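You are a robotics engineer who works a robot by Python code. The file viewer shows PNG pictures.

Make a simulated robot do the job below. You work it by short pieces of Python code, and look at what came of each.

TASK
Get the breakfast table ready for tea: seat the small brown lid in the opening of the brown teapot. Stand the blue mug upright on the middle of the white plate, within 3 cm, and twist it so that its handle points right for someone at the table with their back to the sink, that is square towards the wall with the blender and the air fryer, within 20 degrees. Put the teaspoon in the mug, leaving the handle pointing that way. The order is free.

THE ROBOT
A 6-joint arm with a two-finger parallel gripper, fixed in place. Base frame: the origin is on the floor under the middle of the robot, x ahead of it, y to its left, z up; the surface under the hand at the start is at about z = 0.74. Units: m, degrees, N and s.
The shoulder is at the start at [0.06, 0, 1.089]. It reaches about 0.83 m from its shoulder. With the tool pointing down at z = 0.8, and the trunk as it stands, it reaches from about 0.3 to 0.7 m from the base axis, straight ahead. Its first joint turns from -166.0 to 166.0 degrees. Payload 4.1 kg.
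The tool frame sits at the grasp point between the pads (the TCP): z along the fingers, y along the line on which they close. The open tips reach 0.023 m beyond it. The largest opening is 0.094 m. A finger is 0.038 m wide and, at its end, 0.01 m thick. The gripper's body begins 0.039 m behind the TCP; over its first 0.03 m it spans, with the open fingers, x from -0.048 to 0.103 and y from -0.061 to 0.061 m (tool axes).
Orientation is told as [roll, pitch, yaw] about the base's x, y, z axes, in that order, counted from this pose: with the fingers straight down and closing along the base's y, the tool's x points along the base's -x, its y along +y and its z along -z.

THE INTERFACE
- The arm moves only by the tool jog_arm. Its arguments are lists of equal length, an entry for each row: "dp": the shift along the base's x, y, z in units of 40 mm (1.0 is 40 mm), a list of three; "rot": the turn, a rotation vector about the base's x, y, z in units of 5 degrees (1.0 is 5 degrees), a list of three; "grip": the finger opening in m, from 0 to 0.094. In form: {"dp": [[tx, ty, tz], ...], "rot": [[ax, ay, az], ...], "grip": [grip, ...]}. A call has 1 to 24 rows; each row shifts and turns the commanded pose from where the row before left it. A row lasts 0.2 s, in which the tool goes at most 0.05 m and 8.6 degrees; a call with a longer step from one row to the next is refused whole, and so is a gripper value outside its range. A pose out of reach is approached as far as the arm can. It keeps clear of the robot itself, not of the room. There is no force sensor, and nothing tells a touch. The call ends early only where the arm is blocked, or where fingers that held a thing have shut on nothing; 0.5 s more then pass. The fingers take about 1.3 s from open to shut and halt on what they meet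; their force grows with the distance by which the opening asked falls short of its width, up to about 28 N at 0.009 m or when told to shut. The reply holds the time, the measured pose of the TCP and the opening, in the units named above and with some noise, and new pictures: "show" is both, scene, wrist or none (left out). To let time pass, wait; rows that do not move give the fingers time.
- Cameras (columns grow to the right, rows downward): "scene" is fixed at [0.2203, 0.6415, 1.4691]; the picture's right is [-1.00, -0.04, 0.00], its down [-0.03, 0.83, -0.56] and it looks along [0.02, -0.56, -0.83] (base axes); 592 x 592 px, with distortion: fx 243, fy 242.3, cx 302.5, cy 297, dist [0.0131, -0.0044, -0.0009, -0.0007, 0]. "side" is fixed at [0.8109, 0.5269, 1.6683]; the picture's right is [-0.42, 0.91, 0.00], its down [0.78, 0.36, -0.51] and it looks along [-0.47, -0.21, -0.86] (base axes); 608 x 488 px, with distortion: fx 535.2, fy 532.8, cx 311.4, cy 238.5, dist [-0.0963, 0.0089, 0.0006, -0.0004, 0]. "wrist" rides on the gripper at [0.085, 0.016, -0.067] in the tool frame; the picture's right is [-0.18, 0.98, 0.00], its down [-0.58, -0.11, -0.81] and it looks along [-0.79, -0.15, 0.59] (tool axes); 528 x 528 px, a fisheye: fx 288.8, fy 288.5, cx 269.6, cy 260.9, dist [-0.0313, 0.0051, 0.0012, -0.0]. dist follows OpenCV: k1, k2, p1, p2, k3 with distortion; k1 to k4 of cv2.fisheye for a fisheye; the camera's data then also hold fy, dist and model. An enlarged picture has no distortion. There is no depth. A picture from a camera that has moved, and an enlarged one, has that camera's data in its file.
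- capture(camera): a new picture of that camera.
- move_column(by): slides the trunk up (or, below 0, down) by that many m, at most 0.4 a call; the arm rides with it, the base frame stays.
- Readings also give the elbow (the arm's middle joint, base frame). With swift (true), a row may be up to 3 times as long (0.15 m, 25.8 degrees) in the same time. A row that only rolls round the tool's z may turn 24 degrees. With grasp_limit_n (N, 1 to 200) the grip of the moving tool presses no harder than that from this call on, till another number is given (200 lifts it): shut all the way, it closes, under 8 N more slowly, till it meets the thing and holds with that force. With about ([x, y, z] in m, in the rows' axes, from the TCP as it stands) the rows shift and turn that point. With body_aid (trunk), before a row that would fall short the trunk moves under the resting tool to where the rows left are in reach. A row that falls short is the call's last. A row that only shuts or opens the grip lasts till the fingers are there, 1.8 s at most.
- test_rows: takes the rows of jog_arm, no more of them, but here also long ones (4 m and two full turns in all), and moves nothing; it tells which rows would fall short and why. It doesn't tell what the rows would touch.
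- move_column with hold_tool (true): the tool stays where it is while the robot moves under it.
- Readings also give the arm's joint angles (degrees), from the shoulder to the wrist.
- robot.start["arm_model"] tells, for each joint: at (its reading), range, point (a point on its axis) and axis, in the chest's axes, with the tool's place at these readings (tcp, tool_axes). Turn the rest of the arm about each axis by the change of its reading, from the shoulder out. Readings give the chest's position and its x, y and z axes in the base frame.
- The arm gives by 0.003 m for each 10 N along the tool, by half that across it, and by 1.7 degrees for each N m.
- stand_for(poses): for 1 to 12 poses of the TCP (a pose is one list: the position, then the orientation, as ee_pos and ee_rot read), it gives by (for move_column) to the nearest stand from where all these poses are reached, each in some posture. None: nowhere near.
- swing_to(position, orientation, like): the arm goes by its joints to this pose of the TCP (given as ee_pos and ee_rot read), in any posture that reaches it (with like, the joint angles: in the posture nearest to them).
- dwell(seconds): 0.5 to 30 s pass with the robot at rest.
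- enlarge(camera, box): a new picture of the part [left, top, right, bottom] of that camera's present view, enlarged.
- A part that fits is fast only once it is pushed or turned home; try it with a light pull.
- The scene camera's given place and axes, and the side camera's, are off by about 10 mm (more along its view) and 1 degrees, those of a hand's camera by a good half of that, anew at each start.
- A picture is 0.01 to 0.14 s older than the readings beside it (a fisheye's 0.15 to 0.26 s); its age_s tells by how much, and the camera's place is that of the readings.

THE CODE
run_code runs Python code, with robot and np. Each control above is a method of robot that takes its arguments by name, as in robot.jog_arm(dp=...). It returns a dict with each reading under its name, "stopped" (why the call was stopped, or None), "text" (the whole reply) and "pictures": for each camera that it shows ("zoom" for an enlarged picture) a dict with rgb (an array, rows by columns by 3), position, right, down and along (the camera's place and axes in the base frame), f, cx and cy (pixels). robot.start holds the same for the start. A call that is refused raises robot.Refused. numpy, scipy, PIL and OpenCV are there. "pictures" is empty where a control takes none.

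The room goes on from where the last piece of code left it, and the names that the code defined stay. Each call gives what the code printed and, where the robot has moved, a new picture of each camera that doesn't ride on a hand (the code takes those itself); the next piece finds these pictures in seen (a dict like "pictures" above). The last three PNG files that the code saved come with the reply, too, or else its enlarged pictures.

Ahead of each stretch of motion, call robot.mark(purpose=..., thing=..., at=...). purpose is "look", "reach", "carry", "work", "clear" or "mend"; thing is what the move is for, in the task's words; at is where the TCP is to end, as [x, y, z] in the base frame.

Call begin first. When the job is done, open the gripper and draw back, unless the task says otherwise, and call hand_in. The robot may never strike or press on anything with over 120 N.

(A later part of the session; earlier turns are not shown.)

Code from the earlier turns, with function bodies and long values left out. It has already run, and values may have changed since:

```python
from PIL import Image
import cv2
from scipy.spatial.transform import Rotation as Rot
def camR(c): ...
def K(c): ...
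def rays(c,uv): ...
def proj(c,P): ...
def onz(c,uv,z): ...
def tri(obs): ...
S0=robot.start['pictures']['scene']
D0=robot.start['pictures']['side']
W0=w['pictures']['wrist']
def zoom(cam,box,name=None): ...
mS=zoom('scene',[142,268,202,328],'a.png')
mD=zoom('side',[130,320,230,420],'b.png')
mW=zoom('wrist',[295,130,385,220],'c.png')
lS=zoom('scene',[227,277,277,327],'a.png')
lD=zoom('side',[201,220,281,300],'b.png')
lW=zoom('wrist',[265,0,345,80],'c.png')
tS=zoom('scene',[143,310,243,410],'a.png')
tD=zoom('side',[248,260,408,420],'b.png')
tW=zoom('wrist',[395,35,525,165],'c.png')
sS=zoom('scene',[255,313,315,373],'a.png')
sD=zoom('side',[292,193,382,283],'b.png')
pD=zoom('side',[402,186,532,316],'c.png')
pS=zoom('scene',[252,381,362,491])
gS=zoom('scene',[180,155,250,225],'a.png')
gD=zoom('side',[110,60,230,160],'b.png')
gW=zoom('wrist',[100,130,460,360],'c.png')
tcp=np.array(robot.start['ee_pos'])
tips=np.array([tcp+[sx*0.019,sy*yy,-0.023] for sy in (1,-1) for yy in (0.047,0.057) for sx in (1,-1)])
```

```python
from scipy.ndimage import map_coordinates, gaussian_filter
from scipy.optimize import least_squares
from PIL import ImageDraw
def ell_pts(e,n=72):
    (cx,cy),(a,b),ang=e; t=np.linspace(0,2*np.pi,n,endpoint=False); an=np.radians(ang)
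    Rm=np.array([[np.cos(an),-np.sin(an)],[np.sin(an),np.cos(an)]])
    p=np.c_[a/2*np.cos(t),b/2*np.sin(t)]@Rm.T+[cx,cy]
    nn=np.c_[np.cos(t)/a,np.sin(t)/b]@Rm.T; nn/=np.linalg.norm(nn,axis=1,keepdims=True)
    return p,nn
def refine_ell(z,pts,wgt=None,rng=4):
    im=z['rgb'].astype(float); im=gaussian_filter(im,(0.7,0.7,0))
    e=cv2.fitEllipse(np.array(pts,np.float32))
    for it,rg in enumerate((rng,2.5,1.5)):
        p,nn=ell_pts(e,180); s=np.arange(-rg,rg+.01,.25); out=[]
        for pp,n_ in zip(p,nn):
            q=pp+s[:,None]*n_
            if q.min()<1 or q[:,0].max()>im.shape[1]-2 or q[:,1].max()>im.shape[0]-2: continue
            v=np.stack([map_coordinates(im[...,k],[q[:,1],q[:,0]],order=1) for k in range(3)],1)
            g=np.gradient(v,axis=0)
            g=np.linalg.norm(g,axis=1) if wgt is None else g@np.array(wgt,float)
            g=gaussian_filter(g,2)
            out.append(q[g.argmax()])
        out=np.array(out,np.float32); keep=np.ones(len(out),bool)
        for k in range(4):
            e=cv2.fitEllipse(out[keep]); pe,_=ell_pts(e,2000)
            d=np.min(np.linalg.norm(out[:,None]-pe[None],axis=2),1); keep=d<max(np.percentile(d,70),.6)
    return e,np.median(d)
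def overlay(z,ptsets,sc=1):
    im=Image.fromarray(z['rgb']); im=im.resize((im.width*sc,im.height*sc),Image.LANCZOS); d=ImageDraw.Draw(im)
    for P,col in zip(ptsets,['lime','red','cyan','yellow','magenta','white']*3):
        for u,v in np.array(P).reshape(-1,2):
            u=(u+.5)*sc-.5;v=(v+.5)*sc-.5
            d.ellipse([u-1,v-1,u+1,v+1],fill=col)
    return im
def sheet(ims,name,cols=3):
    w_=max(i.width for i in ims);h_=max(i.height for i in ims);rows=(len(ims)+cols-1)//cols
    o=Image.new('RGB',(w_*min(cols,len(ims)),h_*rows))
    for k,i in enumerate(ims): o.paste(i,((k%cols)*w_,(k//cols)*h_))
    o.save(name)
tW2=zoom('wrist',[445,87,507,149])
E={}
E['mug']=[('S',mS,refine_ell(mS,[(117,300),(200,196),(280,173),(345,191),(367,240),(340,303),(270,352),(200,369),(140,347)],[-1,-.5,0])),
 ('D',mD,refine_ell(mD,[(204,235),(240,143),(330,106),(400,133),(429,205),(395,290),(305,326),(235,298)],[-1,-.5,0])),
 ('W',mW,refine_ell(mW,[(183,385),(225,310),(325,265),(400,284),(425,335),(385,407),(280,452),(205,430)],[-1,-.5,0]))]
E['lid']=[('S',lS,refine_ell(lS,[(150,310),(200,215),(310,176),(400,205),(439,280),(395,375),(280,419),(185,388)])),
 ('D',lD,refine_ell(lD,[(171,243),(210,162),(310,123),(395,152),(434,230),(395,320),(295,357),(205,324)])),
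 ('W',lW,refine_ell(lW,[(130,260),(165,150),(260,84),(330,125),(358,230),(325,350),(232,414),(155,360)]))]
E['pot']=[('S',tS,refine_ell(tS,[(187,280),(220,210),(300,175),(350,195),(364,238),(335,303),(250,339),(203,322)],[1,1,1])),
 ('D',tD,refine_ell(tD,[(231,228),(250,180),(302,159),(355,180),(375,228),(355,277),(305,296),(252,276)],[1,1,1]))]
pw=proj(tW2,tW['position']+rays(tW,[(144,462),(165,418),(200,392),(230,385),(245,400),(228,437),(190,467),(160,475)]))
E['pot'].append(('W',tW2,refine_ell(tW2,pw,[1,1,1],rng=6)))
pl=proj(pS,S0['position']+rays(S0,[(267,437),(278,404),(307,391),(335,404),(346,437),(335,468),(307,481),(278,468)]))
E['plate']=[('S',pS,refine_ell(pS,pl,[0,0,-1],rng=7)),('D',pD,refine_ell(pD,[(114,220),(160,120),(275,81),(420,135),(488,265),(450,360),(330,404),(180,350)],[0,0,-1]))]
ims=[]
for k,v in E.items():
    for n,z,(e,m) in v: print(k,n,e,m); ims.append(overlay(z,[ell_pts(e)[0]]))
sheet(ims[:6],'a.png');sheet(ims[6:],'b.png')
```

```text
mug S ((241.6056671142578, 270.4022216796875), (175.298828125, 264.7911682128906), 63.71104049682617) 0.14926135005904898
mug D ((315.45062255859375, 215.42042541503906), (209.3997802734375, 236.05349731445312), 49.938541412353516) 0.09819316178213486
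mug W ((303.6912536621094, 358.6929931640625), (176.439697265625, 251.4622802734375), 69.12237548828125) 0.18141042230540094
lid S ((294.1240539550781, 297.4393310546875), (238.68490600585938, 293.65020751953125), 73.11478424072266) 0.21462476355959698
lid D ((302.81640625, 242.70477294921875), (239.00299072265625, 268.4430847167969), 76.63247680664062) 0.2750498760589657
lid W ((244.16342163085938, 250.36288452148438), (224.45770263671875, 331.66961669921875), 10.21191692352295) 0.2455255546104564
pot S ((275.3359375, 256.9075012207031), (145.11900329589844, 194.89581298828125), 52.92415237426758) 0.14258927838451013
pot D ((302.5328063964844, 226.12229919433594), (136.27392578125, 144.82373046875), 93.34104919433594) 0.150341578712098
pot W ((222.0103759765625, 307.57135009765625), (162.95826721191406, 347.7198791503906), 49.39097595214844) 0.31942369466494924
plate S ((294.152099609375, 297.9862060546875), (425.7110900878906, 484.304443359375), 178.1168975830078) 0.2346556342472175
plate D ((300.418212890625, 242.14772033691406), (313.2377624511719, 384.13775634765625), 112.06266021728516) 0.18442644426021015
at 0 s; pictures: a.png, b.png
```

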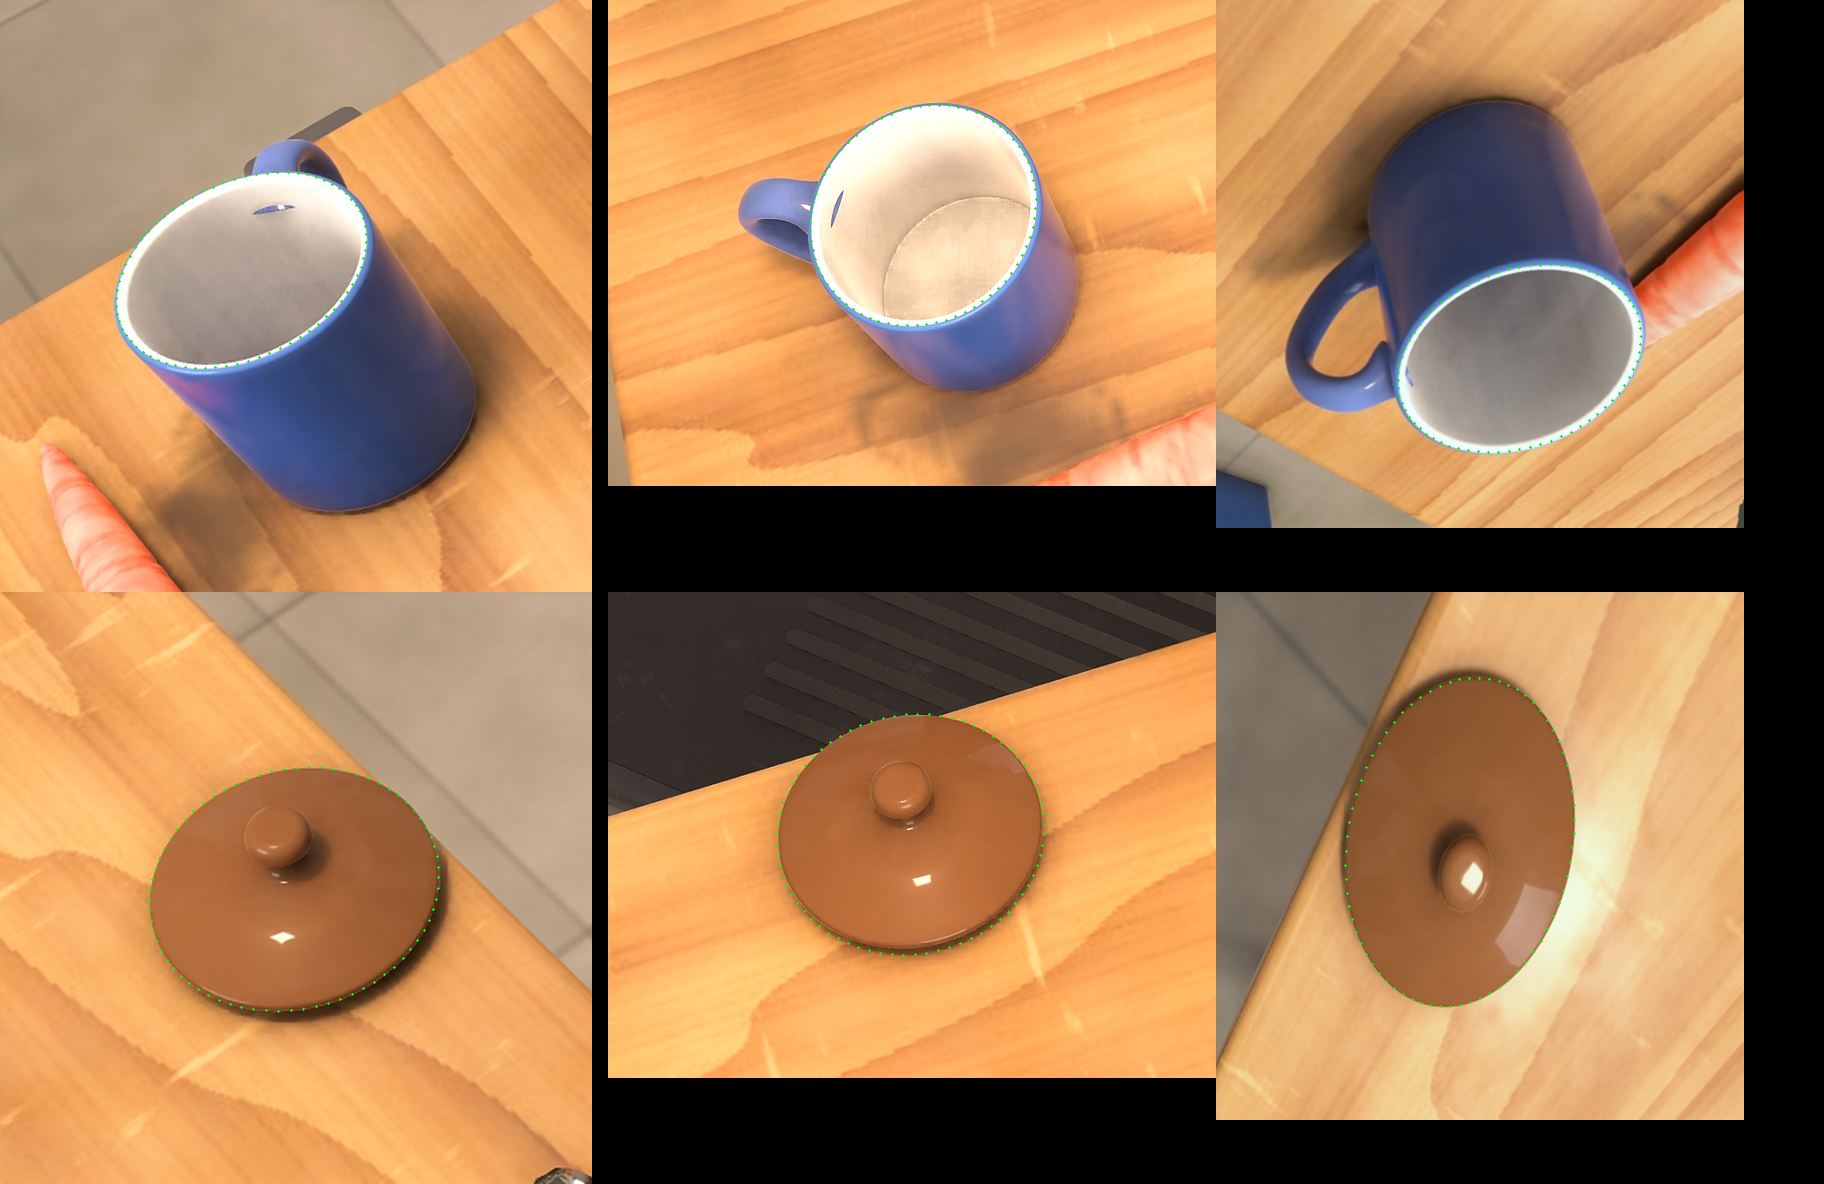

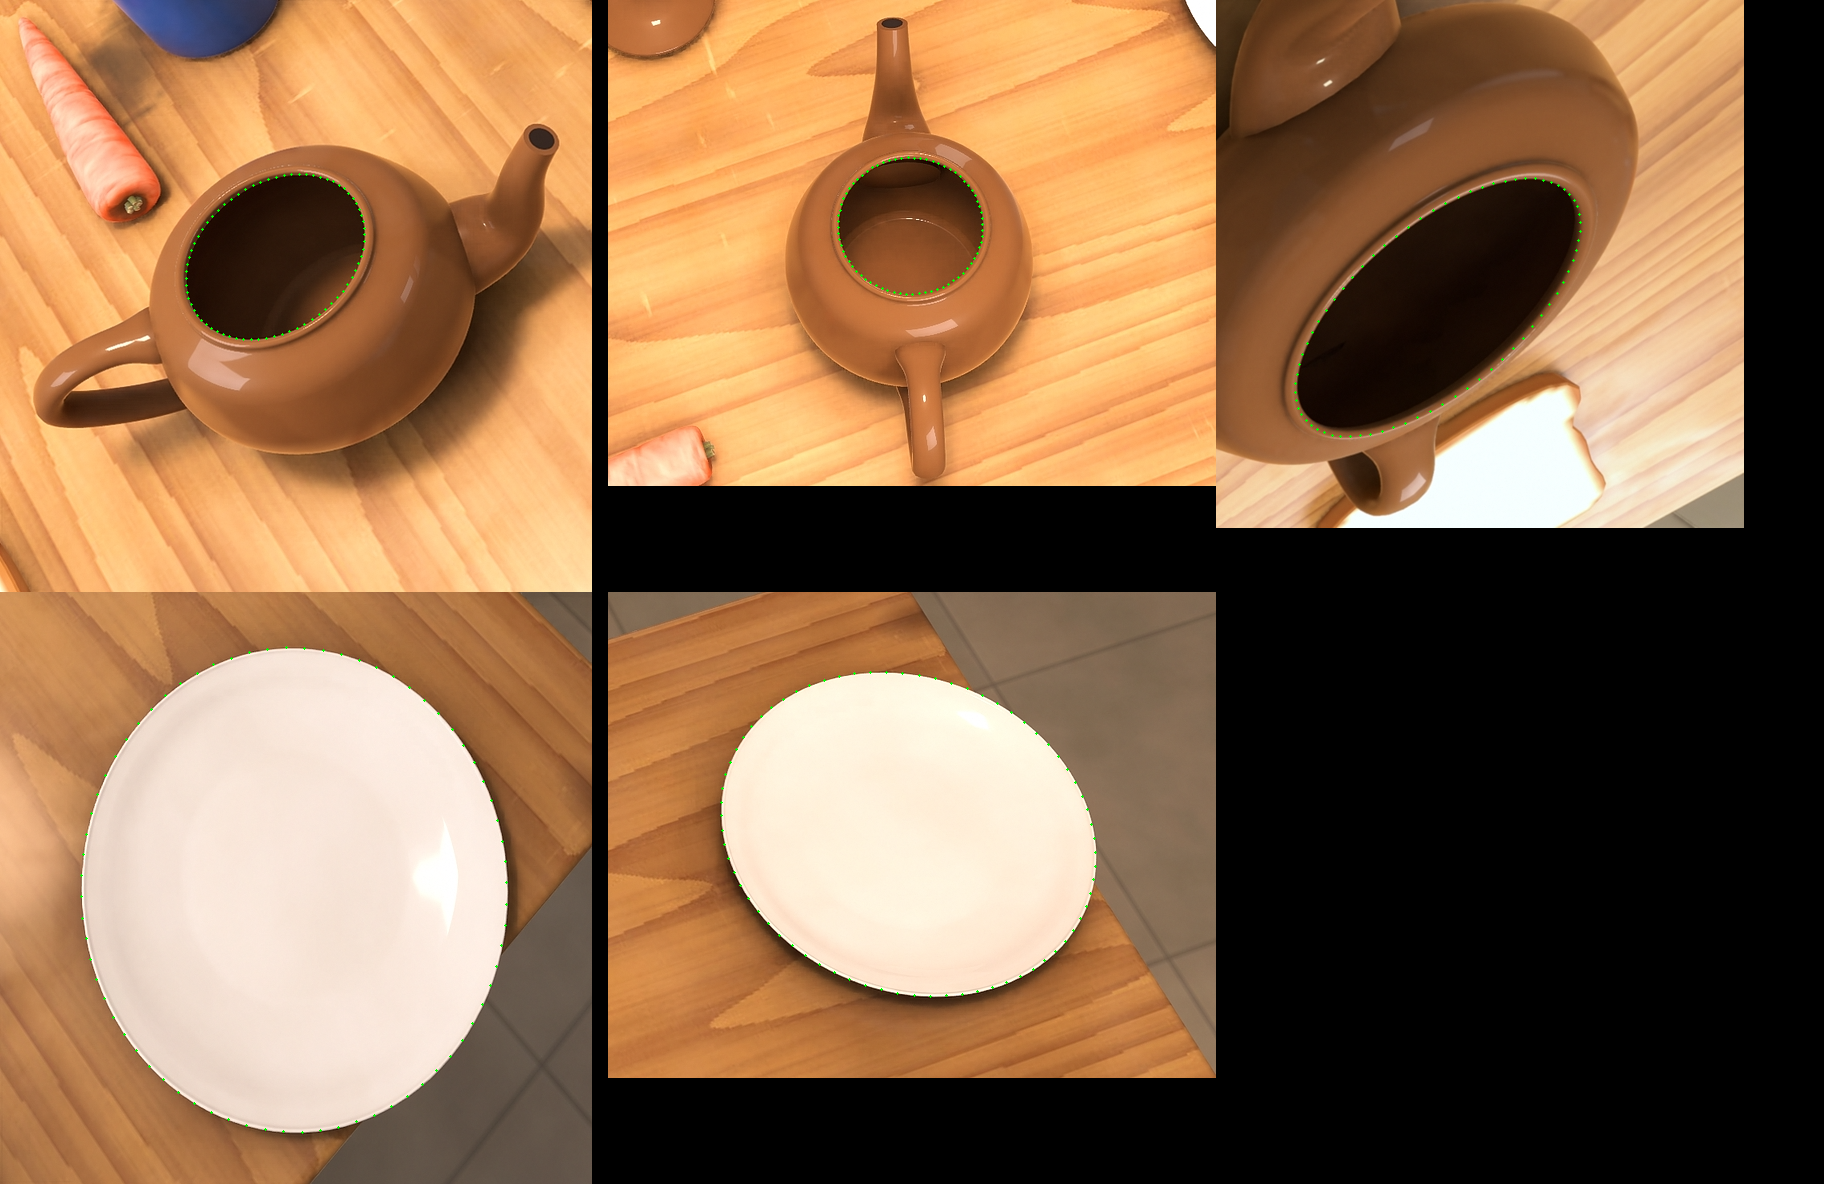

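```python
E['lid'][1]=('D',lD,(cv2.fitEllipse(np.array([(171,243),(210,162),(310,123),(395,152),(434,230),(395,320),(295,357),(205,324)],np.float32)),0))
def ortho(c,ctr,z,half=0.04,res=0.0004):
    g=np.arange(-half,half+1e-9,res);X,Y=np.meshgrid(ctr[0]+g,ctr[1]+g)
    uv=proj(c,np.c_[X.ravel(),Y.ravel(),np.full(X.size,z)]).reshape(*X.shape,2).astype(np.float32)
    ok=(uv[...,0]>0)&(uv[...,1]>0)&(uv[...,0]<c['rgb'].shape[1]-1)&(uv[...,1]<c['rgb'].shape[0]-1)
    return cv2.remap(c['rgb'],uv[...,0],uv[...,1],cv2.INTER_CUBIC),ok
def zoom_at(cam,c,P,half):
    u,v=proj(c,P)[0];H,W_=c['rgb'].shape[:2]
    b=[int(max(0,u-half)),int(max(0,v-half)),int(min(W_,u+half)),int(min(H,v+half))]
    if b[2]-b[0]<half or b[3]-b[1]<half: return None
    return zoom(cam,b)
spots=[(0.50,0.12),(0.57,0.04),(0.56,0.19),(0.49,0.22),(0.42,0.31),(0.28,0.44),(0.38,0.52),(0.55,0.55),(0.68,0.38)]
ims=[];TZ=[]
for s in spots:
    d={}
    for n,cam,c,h in (('S','scene',S0,30),('D','side',D0,42),('W','wrist',W0,44)):
        z=zoom_at(cam,c,[*s,.74],h)
        if z is not None: d[n]=z; ims.append(Image.fromarray(ortho(z,s,.74)[0]))
        else: ims.append(Image.new('RGB',(201,201)))
    TZ.append(d)
sheet([ims[3*j+i] for i in range(3) for j in range(len(spots))],'a.png',cols=len(spots))
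gW1=zoom('wrist',[90,330,200,420]);gW2=zoom('wrist',[365,320,480,410])
gW3=zoom('wrist',[110,185,210,285]);gW4=zoom('wrist',[370,150,470,250])
sheet([Image.fromarray(z['rgb']) for z in (gW1,gW2,gW3,gW4)],'b.png',cols=2)
```

```text
at 0 s; pictures: a.png, b.png
```

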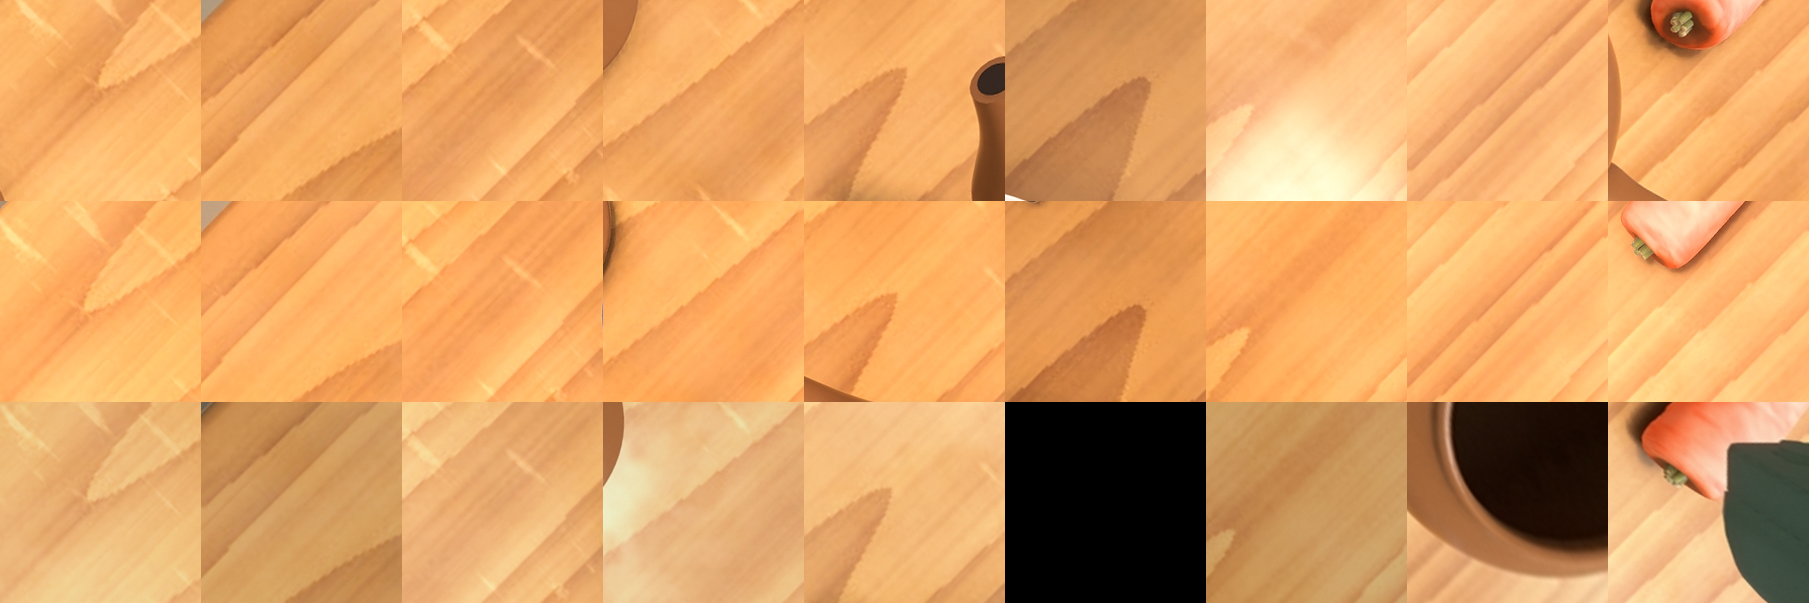

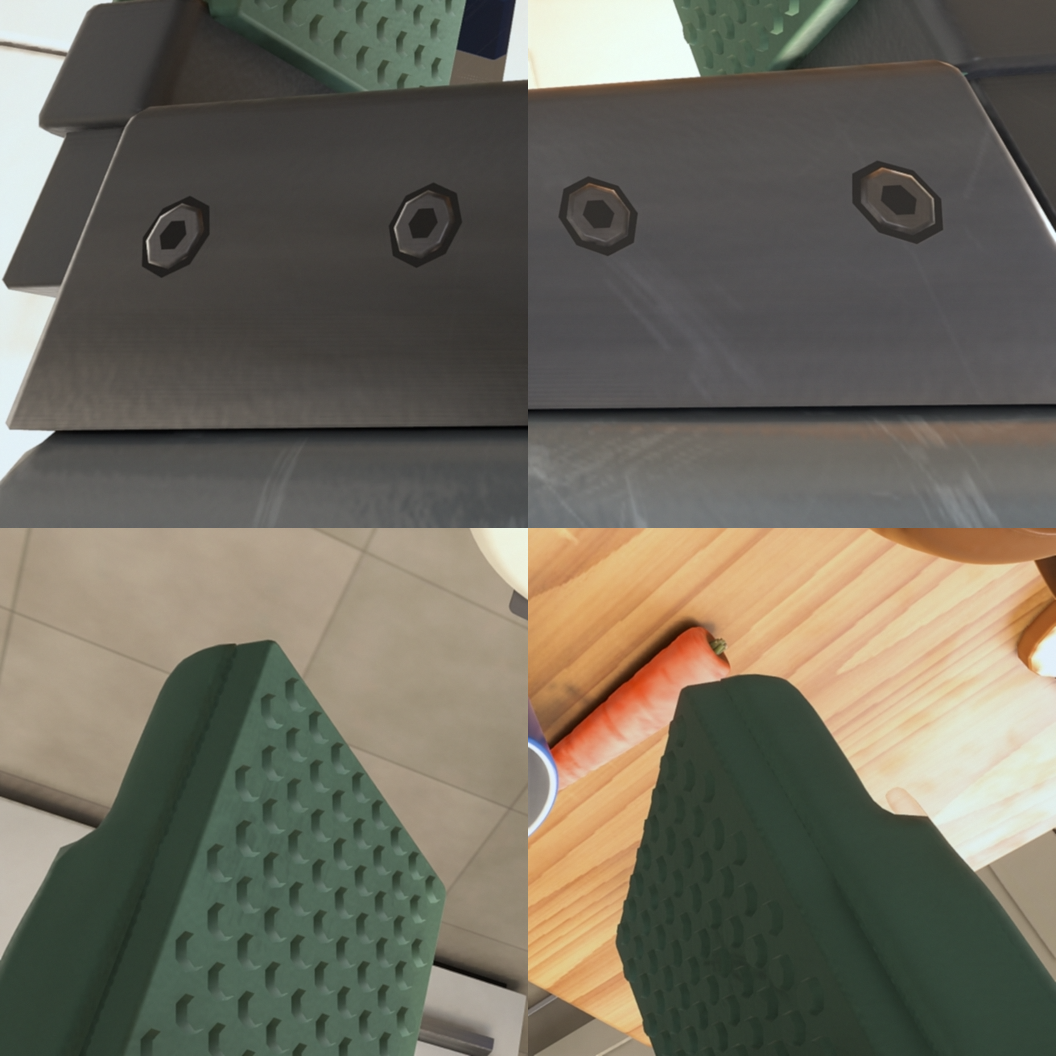

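```python
def hp(im):
    g=im.astype(np.float32).mean(2); return (gaussian_filter(g,1)-gaussian_filter(g,6)).astype(np.float32)
def match(ref,oth,s,off=(0,0),hw=40,z=.74,sr=40):
    a=hp(ortho(ref,s,z)[0]);b=hp(ortho(oth,s,z)[0]);cx,cy=100+off[0],100+off[1]
    t=a[cy-hw:cy+hw+1,cx-hw:cx+hw+1]; r=cv2.matchTemplate(b,t,cv2.TM_CCOEFF_NORMED)
    j,i=np.unravel_index(r.argmax(),r.shape)
    P=lambda u,v:[s[0]+(u-100)*.0004,s[1]+(v-100)*.0004,z]
    return proj(ref,P(cx,cy))[0],proj(oth,P(i+hw,j+hw))[0],r.max(),(i+hw-cx,j+hw-cy)
TP=[]
for k,off,cams in [(0,(0,0),'SW'),(2,(10,-20),'SW'),(4,(-30,10),'SW'),(5,(20,20),'S'),(6,(-55,40),'SW'),(7,(0,0),'S'),(1,(30,20),'SW')]:
    o=[]
    for n in cams:
        a,b,sc,d=match(TZ[k]['D'],TZ[k][n],spots[k],off)
        print(k,n,round(sc,2),d)
        if sc>.6: o.append((n,TZ[k][n],b))
    if o: TP.append([('D',TZ[k]['D'],a)]+o)
R0=np.diag([-1.,1,-1])
def toolR(rpy): return Rot.from_euler('xyz',rpy,degrees=True).as_matrix()@R0
POSES=[(np.array([0.4331,0.1330,1.1333]),toolR([-0.05,0,0]))]
def corr(c,x):
    Rm=camR(c); o=dict(c); o['position']=c['position']+Rm@x[:3]
    Rn=Rm@Rot.from_rotvec(x[3:6]).as_matrix(); o['right'],o['down'],o['along']=Rn.T; return o
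FP=[[('S',tS,[541.5,138.5]),('D',tD,[284.5,23]),('W',tW,[187,288])],
    [('S',lS,[278,244.5]),('D',lD,[293,198]),('W',lW,[249.5,281.5])]]
# gripper features: g=[xs,y1,z1,y2,z2,xf,yf,zf,tx,ty,tz]
def gpt(name,g,gap=0.094):
    k,sx,sy=name
    dy=(gap-0.094)/2
    return np.array({'in':[sx*g[0],sy*g[1],g[2]],'out':[sx*g[0],sy*g[3],g[4]],'f':[sx*g[5],sy*(g[6]+dy),g[7]],'tip':[sx*g[8],sy*(g[9]+dy),g[10]]}[k])
GO=[(0,'W',gW1,('out',1,-1),(173,235),.094),(0,'W',gW1,('in',1,-1),(423,223),.094),(0,'W',gW2,('in',1,1),(70,214),.094),(0,'W',gW2,('out',1,1),(370,200),.094),
 (0,'W',gW3,('tip',1,-1),(275,111),.094),(0,'W',gW3,('tip',-1,-1),(446,363),.094),(0,'W',gW4,('tip',1,1),(153,159),.094),(0,'W',gW4,('tip',-1,1),(87,410),.094),
 (0,'S',gS,('out',1,-1),(410.5,76),.094),(0,'S',gS,('in',1,-1),(396,110),.094),(0,'S',gS,('in',1,1),(359.5,201),.094),(0,'S',gS,('out',1,1),(343.5,241),.094),
 (0,'S',gS,('f',-1,1),(193,351.5),.094),(0,'S',gS,('f',1,1),(273,353),.094),(0,'S',gS,('tip',1,-1),(454,304),.094),(0,'S',gS,('tip',-1,-1),(329,302),.094),
 (0,'D',gD,('in',-1,1),(295.5,261),.094),(0,'D',gD,('out',-1,1),(351.5,282.5),.094),(0,'D',gD,('f',-1,1),(467,309),.094),(0,'D',gD,('f',1,1),(505,260),.094),(0,'D',gD,('tip',-1,-1),(171,342),.094)]
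g0=np.array([.022,.025,-.047,.044,-.047,.011,.066,-.03,.019,.047,.023]);gs=np.array([.02]*8+[.0005,.0005,.0005])
CN=['mug','lid','pot','plate']
c0=np.array([[.655,.215,.83,.037],[.414,.189,.75,.04],[.535,.395,.85,.038],[.215,.57,.76,.1]])
CI={'S':0,'D':1,'W':2}
def perp(c,uv,P):
    d=rays(c,uv)[0];v=P-c['position'];return v-d*(v@d)
def unpack(x):
    i=0;o={}
    for n,sh in (('cam',(3,6)),('g',(11,)),('circ',(len(CN),4)),('zt',(1,)),('tp',(len(TP),2)),('fp',(len(FP),3))):
        m=int(np.prod(sh));o[n]=x[i:i+m].reshape(sh);i+=m
    return o
csig=np.array([[.007,.007,.012,.012,.012,.012]]*2+[[.004,.004,.007,.007,.007,.007]])
def res(x,parts=False):
    o=unpack(x);C=lambda n,z:corr(z,o['cam'][CI[n]]);r={}
    r['prior']=np.r_[(o['cam']/csig).ravel(),(o['g']-g0)/gs,(o['zt']-.74)/.005]
    r['tp']=np.concatenate([perp(C(n,z),uv,np.r_[p,o['zt']])/.0005 for p,ob in zip(o['tp'],TP) for n,z,uv in ob])
    r['fp']=np.concatenate([perp(C(n,z),uv,p)/.0006 for p,ob in zip(o['fp'],FP) for n,z,uv in ob])
    r['g']=np.concatenate([perp(C(n,z),uv,POSES[k][0]+POSES[k][1]@gpt(nm,o['g'],gap))/.0005 for k,n,z,nm,uv,gap in GO])
    rr=[]
    for nm,c in zip(CN,o['circ']):
        for n,z,(e,_) in E[nm]:
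            P=onz(C(n,z),ell_pts(e,8)[0],c[2]); rr.append((np.linalg.norm(P[:,:2]-c[:2],axis=1)-c[3])/.001)
    r['c']=np.concatenate(rr)
    return r if parts else np.concatenate(list(r.values()))
def solve():
    global SOL
    x0=np.r_[np.zeros(18),g0,c0.ravel(),.74,np.array([onz(o[0][1],o[0][2],.74)[0,:2] for o in TP]).ravel(),np.array([tri([(z,uv) for n,z,uv in o])[0] for o in FP]).ravel()]
    s=least_squares(res,x0,loss='soft_l1',f_scale=2,x_scale=.01)
    SOL=unpack(s.x); sd=unpack(np.sqrt(np.diag(np.linalg.inv(s.jac.T@s.jac))))
    for k in ('cam','g','circ','zt','fp'): print(k,SOL[k],'\n sd',sd[k])
    print({k:(round(float(np.sqrt((v**2).mean())),2),round(float(abs(v).max()),2)) for k,v in res(s.x,True).items()})
solve()
def CC(n,z): return corr(z,SOL['cam'][CI[n]])
```

```text
0 S 0.97 (np.int64(15), np.int64(-23))
0 W 0.97 (np.int64(3), np.int64(-11))
2 S 0.97 (np.int64(13), np.int64(-19))
2 W 0.97 (np.int64(3), np.int64(-7))
4 S 0.97 (np.int64(9), np.int64(-24))
4 W 0.96 (np.int64(-6), np.int64(-6))
5 S 0.98 (np.int64(4), np.int64(-27))
6 S 0.93 (np.int64(3), np.int64(-22))
6 W 0.47 (np.int64(-5), np.int64(-10))
7 S 0.99 (np.int64(5), np.int64(-15))
1 S 0.96 (np.int64(16), np.int64(-19))
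1 W 0.94 (np.int64(8), np.int64(-11))
cam [[ 0.0018  0.0043  0.0061  0.0052 -0.0045  0.006 ]
 [-0.0037 -0.0025 -0.0004 -0.0014 -0.0086 -0.0067]
 [-0.0047 -0.0012  0.0088 -0.0045 -0.0018  0.0018]] 
 sd [[0.0021 0.0022 0.0043 0.002  0.0027 0.0029]
 [0.0024 0.0021 0.0053 0.0026 0.0025 0.0027]
 [0.0004 0.0006 0.001  0.0028 0.0029 0.0026]]
g [ 0.0259  0.0215 -0.0479  0.0391 -0.0478  0.0099  0.0622 -0.0327  0.0185
  0.0473  0.023 ] 
 sd [0.0004 0.0004 0.0008 0.0005 0.0008 0.0003 0.0009 0.0009 0.0003 0.0004
 0.0005]
circ [[0.666  0.2207 0.8363 0.0381]
 [0.4193 0.1806 0.7498 0.0429]
 [0.5264 0.4143 0.8562 0.0387]
 [0.2155 0.5756 0.7614 0.0991]] 
 sd [[0.0019 0.0012 0.0023 0.0003]
 [0.0011 0.001  0.0029 0.0004]
 [0.0014 0.0022 0.0022 0.0004]
 [0.0023 0.0034 0.0032 0.0008]]
zt [0.7411] 
 sd [0.0029]
fp [[0.4194 0.354  0.8549]
 [0.4192 0.1807 0.7761]] 
 sd [[0.0011 0.0018 0.0022]
 [0.001  0.001  0.0028]]
{'prior': (0.51, 1.25), 'tp': (0.16, 0.34), 'fp': (0.22, 0.51), 'g': (0.25, 0.93), 'c': (0.47, 2.2)}
at 0 s; pictures: none, as the robot has not moved
```

```python
mug=SOL['circ'][0];lid=SOL['circ'][1];pot=SOL['circ'][2];plate=SOL['circ'][3];ZT=SOL['zt'][0]
p,e=tri([(CC('S',mS),[273,209]),(CC('D',mD),[229,208])]);print(p,e,np.degrees(np.arctan2(*(p[:2]-mug[:2])[::-1])))
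sW=zoom('wrist',[370,0,450,50]) 
print({a:b for a,b in sW.items() if a!='rgb'})
for nm,a,b in [('end',[401,478],[481,222]),('neck',[250,236],[243,244]),('tip',[182,129],[119,261])]:
    print(nm,tri([(CC('S',sS),a),(CC('D',sD),b)]))
kS=zoom('scene',[236,284,266,314]);kD=zoom('side',[220,238,260,270])
sheet([Image.fromarray(z['rgb']) for z in (sW,kS,kD)],'a.png')
# mug model overlay
def circ(c,r,z,n=60):
    t=np.linspace(0,2*np.pi,n,endpoint=False);return np.c_[c[0]+r*np.cos(t),c[1]+r*np.sin(t),np.full(n,z)]
ha=np.arctan2(*(p[:2]-mug[:2])[::-1]);hd=np.array([np.cos(ha),np.sin(ha),0])
def onplane(c,uv,p0,n):
    d=rays(c,uv);return c['position']+d*(((p0-c['position'])@n)/(d@n))[:,None]
hn=np.array([-hd[1],hd[0],0])
H=onplane(CC('W',mW),[(160,385),(125,395),(88,378),(84,345),(110,298),(150,263)],mug[:3],hn)
print(np.c_[(H-mug[:3])@hd,H[:,2]])
sheet([overlay(z,[proj(CC(n,z),circ(mug,.04,.835)),proj(CC(n,z),circ(mug,.04,ZT+.002)),proj(CC(n,z),H)]) for n,z in (('S',mS),('D',mD),('W',mW))],'b.png')
```

```text
[0.6748 0.1872 0.8217] [2.8868945367729383e-05, 2.886894536765591e-05] -75.30603477534547
{'position': array([0.3472, 0.1488, 1.1994]), 'right': array([ 0.1853,  0.9827, -0.0011]), 'down': array([ 0.5808, -0.1086,  0.8068]), 'along': array([ 0.7927, -0.1502, -0.5909]), 'f': 314.4, 'cx': -146.4, 'cy': 674.0, 'age_s': 0.227}
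end (array([0.2543, 0.3874, 0.7433]), [2.441746689841475e-06, 2.4417466898980905e-06])
neck (array([0.3069, 0.3127, 0.7536]), [0.00012764162473859555, 0.00012764162473865944])
tip (array([0.333 , 0.2744, 0.7532]), [0.00041698885595974316, 0.0004169888559597439])
[[0.0455 0.8227]
 [0.0578 0.8216]
 [0.0698 0.8066]
 [0.0697 0.7886]
 [0.0578 0.7683]
 [0.0414 0.7572]]
at 0 s; pictures: a.png, b.png
```

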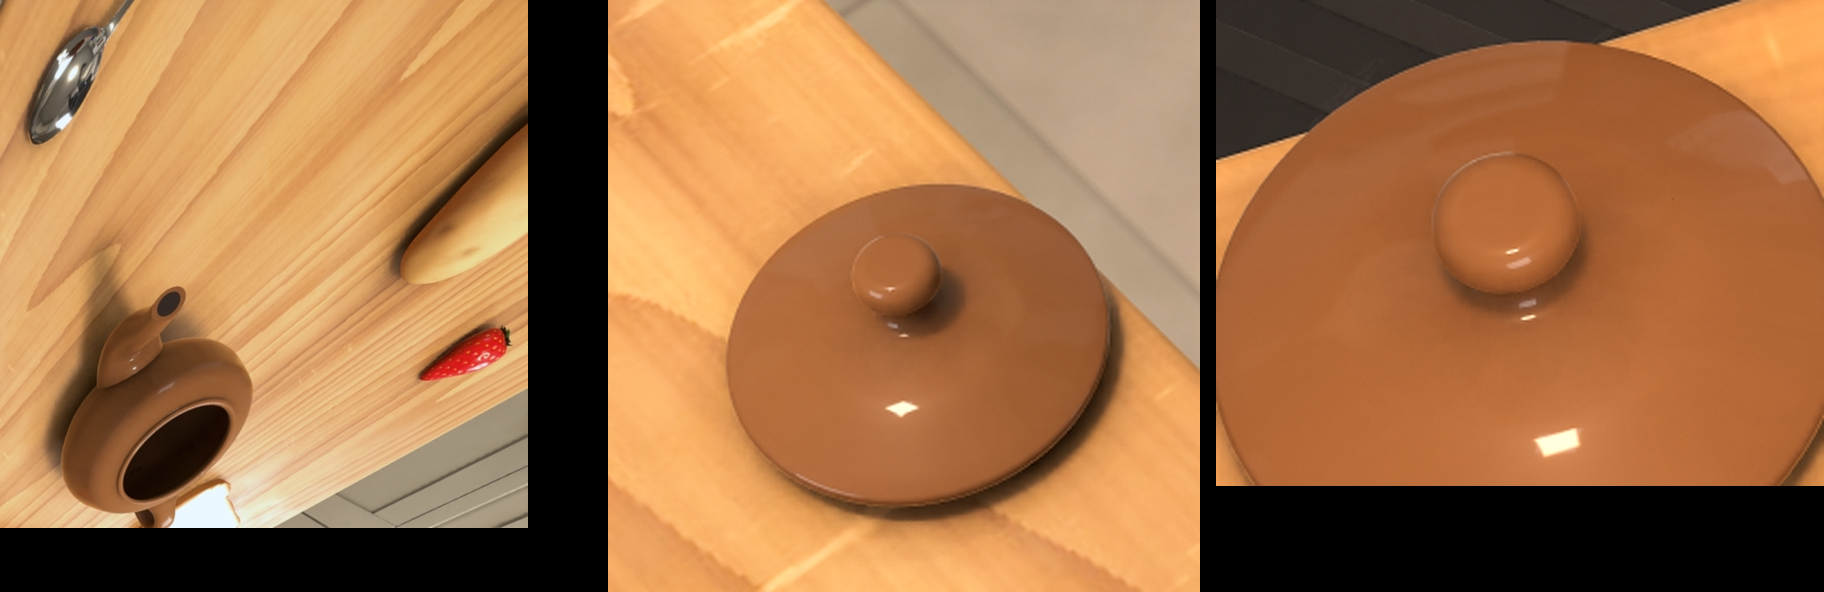

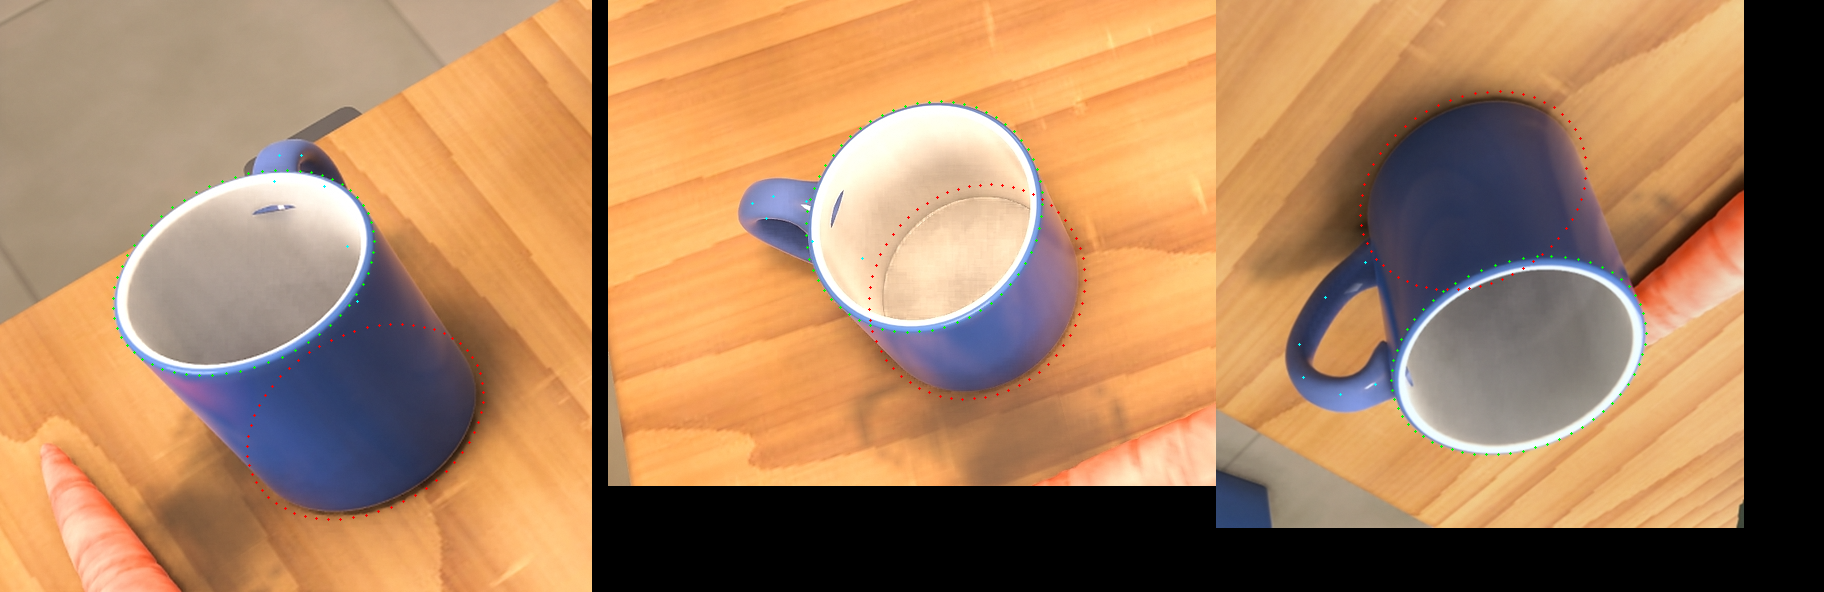

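```python
from scipy.spatial.transform import Slerp
from scipy.interpolate import BSpline
def rpy_of(Rm): return Rot.from_matrix(Rm@R0.T).as_euler('xyz',degrees=True)
poses=[[.4193,.1806,.79,0,0,0],[.5264,.4143,.93,0,0,0],[.5264,.4143,.895,0,0,0],[.666,.2207,.81,0,0,-75],[.666,.2207,.9,0,0,-75],[.62,.26,1.0,0,0,-60],[.2155,.5756,.82,0,0,135],[.272,.362,.772,0,30,125],[.2,.59,.88,0,-35,135]]
print(robot.stand_for(poses=poses)['text'])
print(toolR([0,30,125])[:,2],toolR([0,-35,135])[:,2])
CMD={'p':np.array([0.4331,0.1330,1.1333]),'rpy':np.array([0.,0,0]),'g':0.094}
def rows_from(P,RPY,G,start=None):
    st=start or CMD
    P=np.vstack([st['p'],P]);Rs=Rot.from_euler('xyz',np.vstack([st['rpy'],RPY]),degrees=True)
    dp=np.diff(P,axis=0)/.04; rot=np.degrees((Rs[1:]*Rs[:-1].inv()).as_rotvec())/5
    return dict(dp=dp.tolist(),rot=rot.tolist(),grip=[float(g) for g in G])
Q=np.array(poses[:6]+[[.45,.4,1.0,0,0,30],[.2155,.5756,.95,0,0,135]]+poses[6:])
print(robot.test_rows(**rows_from(Q[:,:3],Q[:,3:],[.05]*len(Q)))['text'])
```

```text
by: None
[ 0.2868 -0.4096 -0.866 ] [-0.4056  0.4056 -0.8192]
every row is in reach
at 0 s; pictures: scene, side
```

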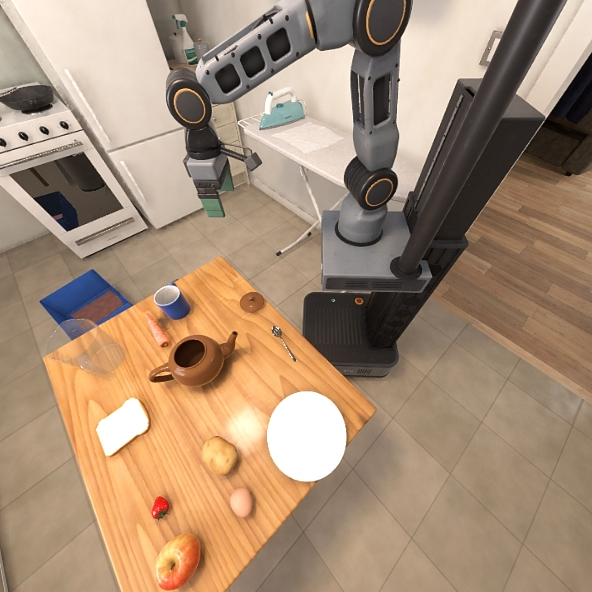

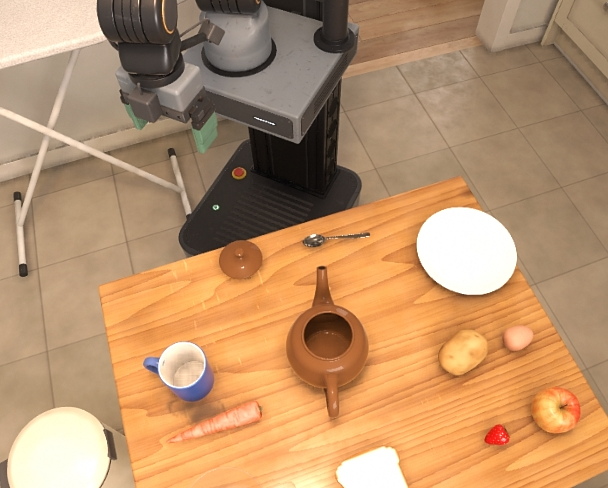

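```python
AM=robot.start['arm_model']
def fk(q,allp=False):
    T=np.eye(4);pts=[]
    for i in range(7):
        ax=np.array(AM['axis'][i]);pt=np.array(AM['point'][i]);pts.append(T[:3,:3]@pt+T[:3,3]+CH)
        Rm=Rot.from_rotvec(ax*np.radians(q[i]-AM['at'][i])).as_matrix()
        A=np.eye(4);A[:3,:3]=Rm;A[:3,3]=pt-Rm@pt;T=T@A
    p=T[:3,:3]@np.array(AM['tcp'])+T[:3,3]+CH;Rm=T[:3,:3]@np.array(AM['tool_axes']).T
    return (p,Rm,np.array(pts)) if allp else (p,Rm)
CH=np.array(robot.start['chest position'])
def ik(p,rpy,q0):
    Rt=toolR(rpy);ex=lambda v:np.insert(v,2,0)
    def f(v):
        a,b=fk(ex(v));return np.r_[a-p,.2*Rot.from_matrix(b@Rt.T).as_rotvec()]
    s=least_squares(f,np.delete(q0,2),xtol=1e-12,ftol=1e-14,gtol=1e-14);return ex(s.x),np.linalg.norm(s.fun)
q=np.array(AM['at'])
for ps in Q:
    q,e=ik(ps[:3],ps[3:],q);print(ps,q.round(1),round(e,4),robot.stand_for(poses=[ps.tolist()])['text'])
```

```text
[0.4193 0.1806 0.79   0.     0.     0.    ] [-26.8  47.7   0.  112.9  -0.   19.4  26.8] 0.0 by: 0.0
[0.5264 0.4143 0.93   0.     0.     0.    ] [-41.7  63.8   0.   47.4  -0.   68.8  41.7] 0.0 by: None
[0.5264 0.4143 0.895  0.     0.     0.    ] [-41.7  67.    0.   47.4  -0.   65.6  41.7] 0.0 by: None
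[  0.666    0.2207   0.81     0.       0.     -75.    ] [-20.1  89.4   0.   18.6  -0.   72.   95.1] 0.0 by: None
[  0.666    0.2207   0.9      0.       0.     -75.    ] [-20.1  74.7   0.   31.6  -0.   73.7  95.1] 0.0 by: None
[  0.62   0.26   1.     0.     0.   -60.  ] [-25.   57.1   0.   47.8  -0.   75.1  85. ] 0.0 by: None
[ 0.45  0.4   1.    0.    0.   30.  ] [-45.8  43.1   0.   73.   -0.   63.9  15.8] 0.0 by: 0.0
[  0.2155   0.5756   0.95     0.       0.     135.    ] [-75.   55.    0.   60.5  -0.   64.6 -60. ] 0.0 by: 0.0
[  0.2155   0.5756   0.82     0.       0.     135.    ] [-75.   68.8   0.   57.8  -0.   53.4 -60. ] 0.0 by: -0.1
[  0.272   0.362   0.772   0.     30.    125.   ] [-69.8  59.8   0.   95.2 -33.3  48.4 -27.7] 0.0 by: 0.0
[  0.2    0.59   0.88   0.   -35.   135.  ] [ -67.9   58.3    0.    73.6   48.9   44.6 -102. ] 0.0 by: 0.0
at 0 s; pictures: scene, side
```

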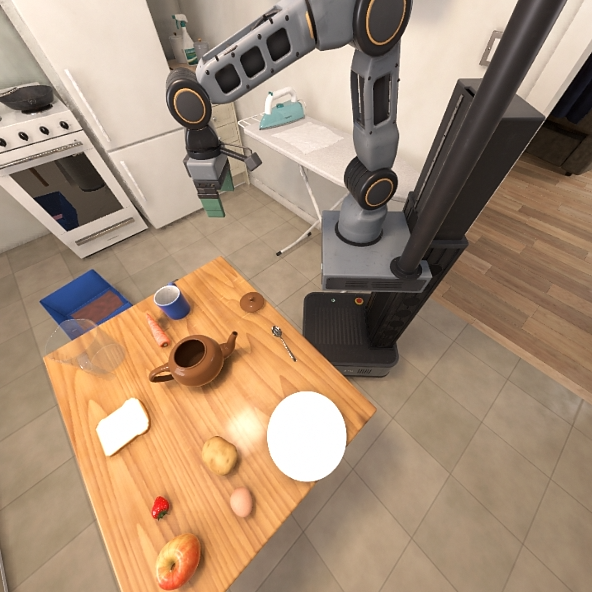

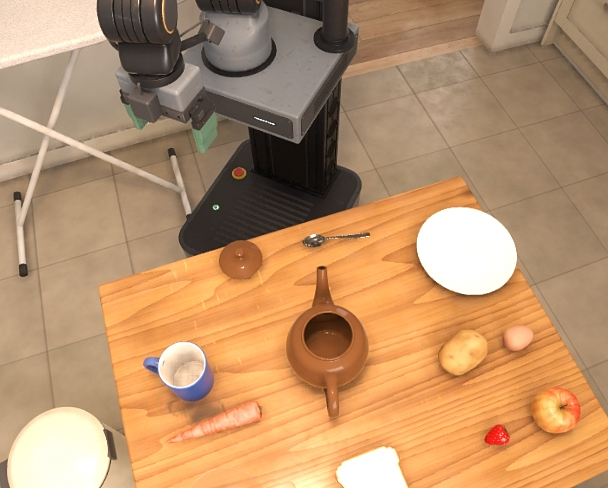

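```python
def smooth_path(way,n=None,vmax=.04,wmax=7.0,start=None,ease=(1,1),k=2):
    """way: control poses [x,y,z,r,p,y]; a clamped B-spline from the commanded pose, eased in and out"""
    st=start or CMD
    W_=np.vstack([np.r_[st['p'],st['rpy']],np.array(way,float)]);m=len(W_);k=min(k,m-1)
    t=np.r_[np.zeros(k),np.linspace(0,1,m-k+1),np.ones(k)]
    D=BSpline(t,W_,k)(np.linspace(0,1,600))
    Rs=Rot.from_euler('xyz',D[:,3:],degrees=True)
    c=np.r_[0,np.cumsum(np.maximum(np.linalg.norm(np.diff(D[:,:3],axis=0),axis=1)/vmax,np.degrees((Rs[1:]*Rs[:-1].inv()).magnitude())/wmax)+1e-12)]
    def prof(n):
        i=np.arange(n)+.5
        return np.minimum(1,np.minimum(i/(2.5*ease[0]) if ease[0] else 1+0*i,(n-i)/(2.5*ease[1]) if ease[1] else 1+0*i))
    if n is None:
        n=1
        while prof(n).sum()<c[-1]: n+=1
    v=prof(n);s=np.cumsum(v)/v.sum()*c[-1]
    return np.stack([np.interp(s,c,D[:,j]) for j in range(6)],1)
def show(r): print({k:r[k] for k in ('stopped','time','ee_pos','ee_rot','finger_gap','joint angles','chest position')})
def run(X,G=None,test=True,**kw):
    global LAST
    X=np.array(X,float)
    if G is None: G=CMD['g']
    G=np.broadcast_to(G,len(X))
    rw=rows_from(X[:,:3],X[:,3:],G)
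    if test:
        t=robot.test_rows(**rw)['text']
        if 'every row is in reach' not in t: raise RuntimeError(t)
    r=robot.jog_arm(**rw,**kw);LAST=r;show(r)
    if r['stopped']:
        print(r['text']);CMD.update(p=np.array(r['ee_pos']),rpy=np.array(r['ee_rot']));raise RuntimeError('stopped')
    CMD.update(p=X[-1,:3].copy(),rpy=X[-1,3:].copy(),g=float(G[-1]));return r
robot.mark(purpose='reach',thing='small brown lid',at=[0.4193,0.1806,0.79])
r=robot.move_column(by=-0.09);show(r)
CMD['p']=np.array(r['ee_pos'])
X=smooth_path([[.4193,.1806,.90,0,0,0],[.4193,.1806,.835,0,0,0]])
print(len(X))
r=run(X,np.linspace(.094,.05,len(X)+1)[1:])
W1=robot.capture(camera='wrist')['pictures']['wrist'];S1=robot.capture(camera='scene')['pictures']['scene'];D1=robot.capture(camera='side')['pictures']['side']
print(S1['position'],D1['position'],W1['position'])
g1S=zoom_at('scene',S1,CMD['p']+[0,0,-.0],36);g1D=zoom_at('side',D1,CMD['p']+[0,0,-.0],50)
l1W=zoom_at('wrist',W1,lid[:3],90)
Image.fromarray(g1S['rgb']).save('a.png');Image.fromarray(g1D['rgb']).save('b.png')
sheet([overlay(W1,[proj(CC('W',W1),circ(lid,lid[3],lid[2])),proj(CC('W',W1),circ(lid,.0097,.776,20))]),overlay(l1W,[proj(CC('W',l1W),circ(lid,lid[3],lid[2])),proj(CC('W',l1W),circ(lid,.0097,.776,20))])],'c.png')
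```

```text
{'stopped': None, 'time': 1.7, 'ee_pos': [0.4327, 0.1349, 1.0431], 'ee_rot': [-0.1, 0.0, 0.0], 'finger_gap': 0.0939, 'joint angles': [-19.9, 5.9, 0.0, 104.7, 0.0, 69.4, 19.9], 'chest position': [0.0001, -0.0003, 0.9986]}
8
{'stopped': None, 'time': 3.7, 'ee_pos': [0.4201, 0.1802, 0.8343], 'ee_rot': [-0.1, 0.1, 0.0], 'finger_gap': 0.05, 'joint angles': [-26.7, 26.8, 0.0, 116.7, -0.2, 36.7, 26.8], 'chest position': [-0.0, -0.0003, 0.9986]}
[0.2203 0.6415 1.4691] [0.8109 0.5269 1.6683] [0.3341 0.1972 0.903 ]
at 4 s; pictures: scene, side, a.png, b.png, c.png
```

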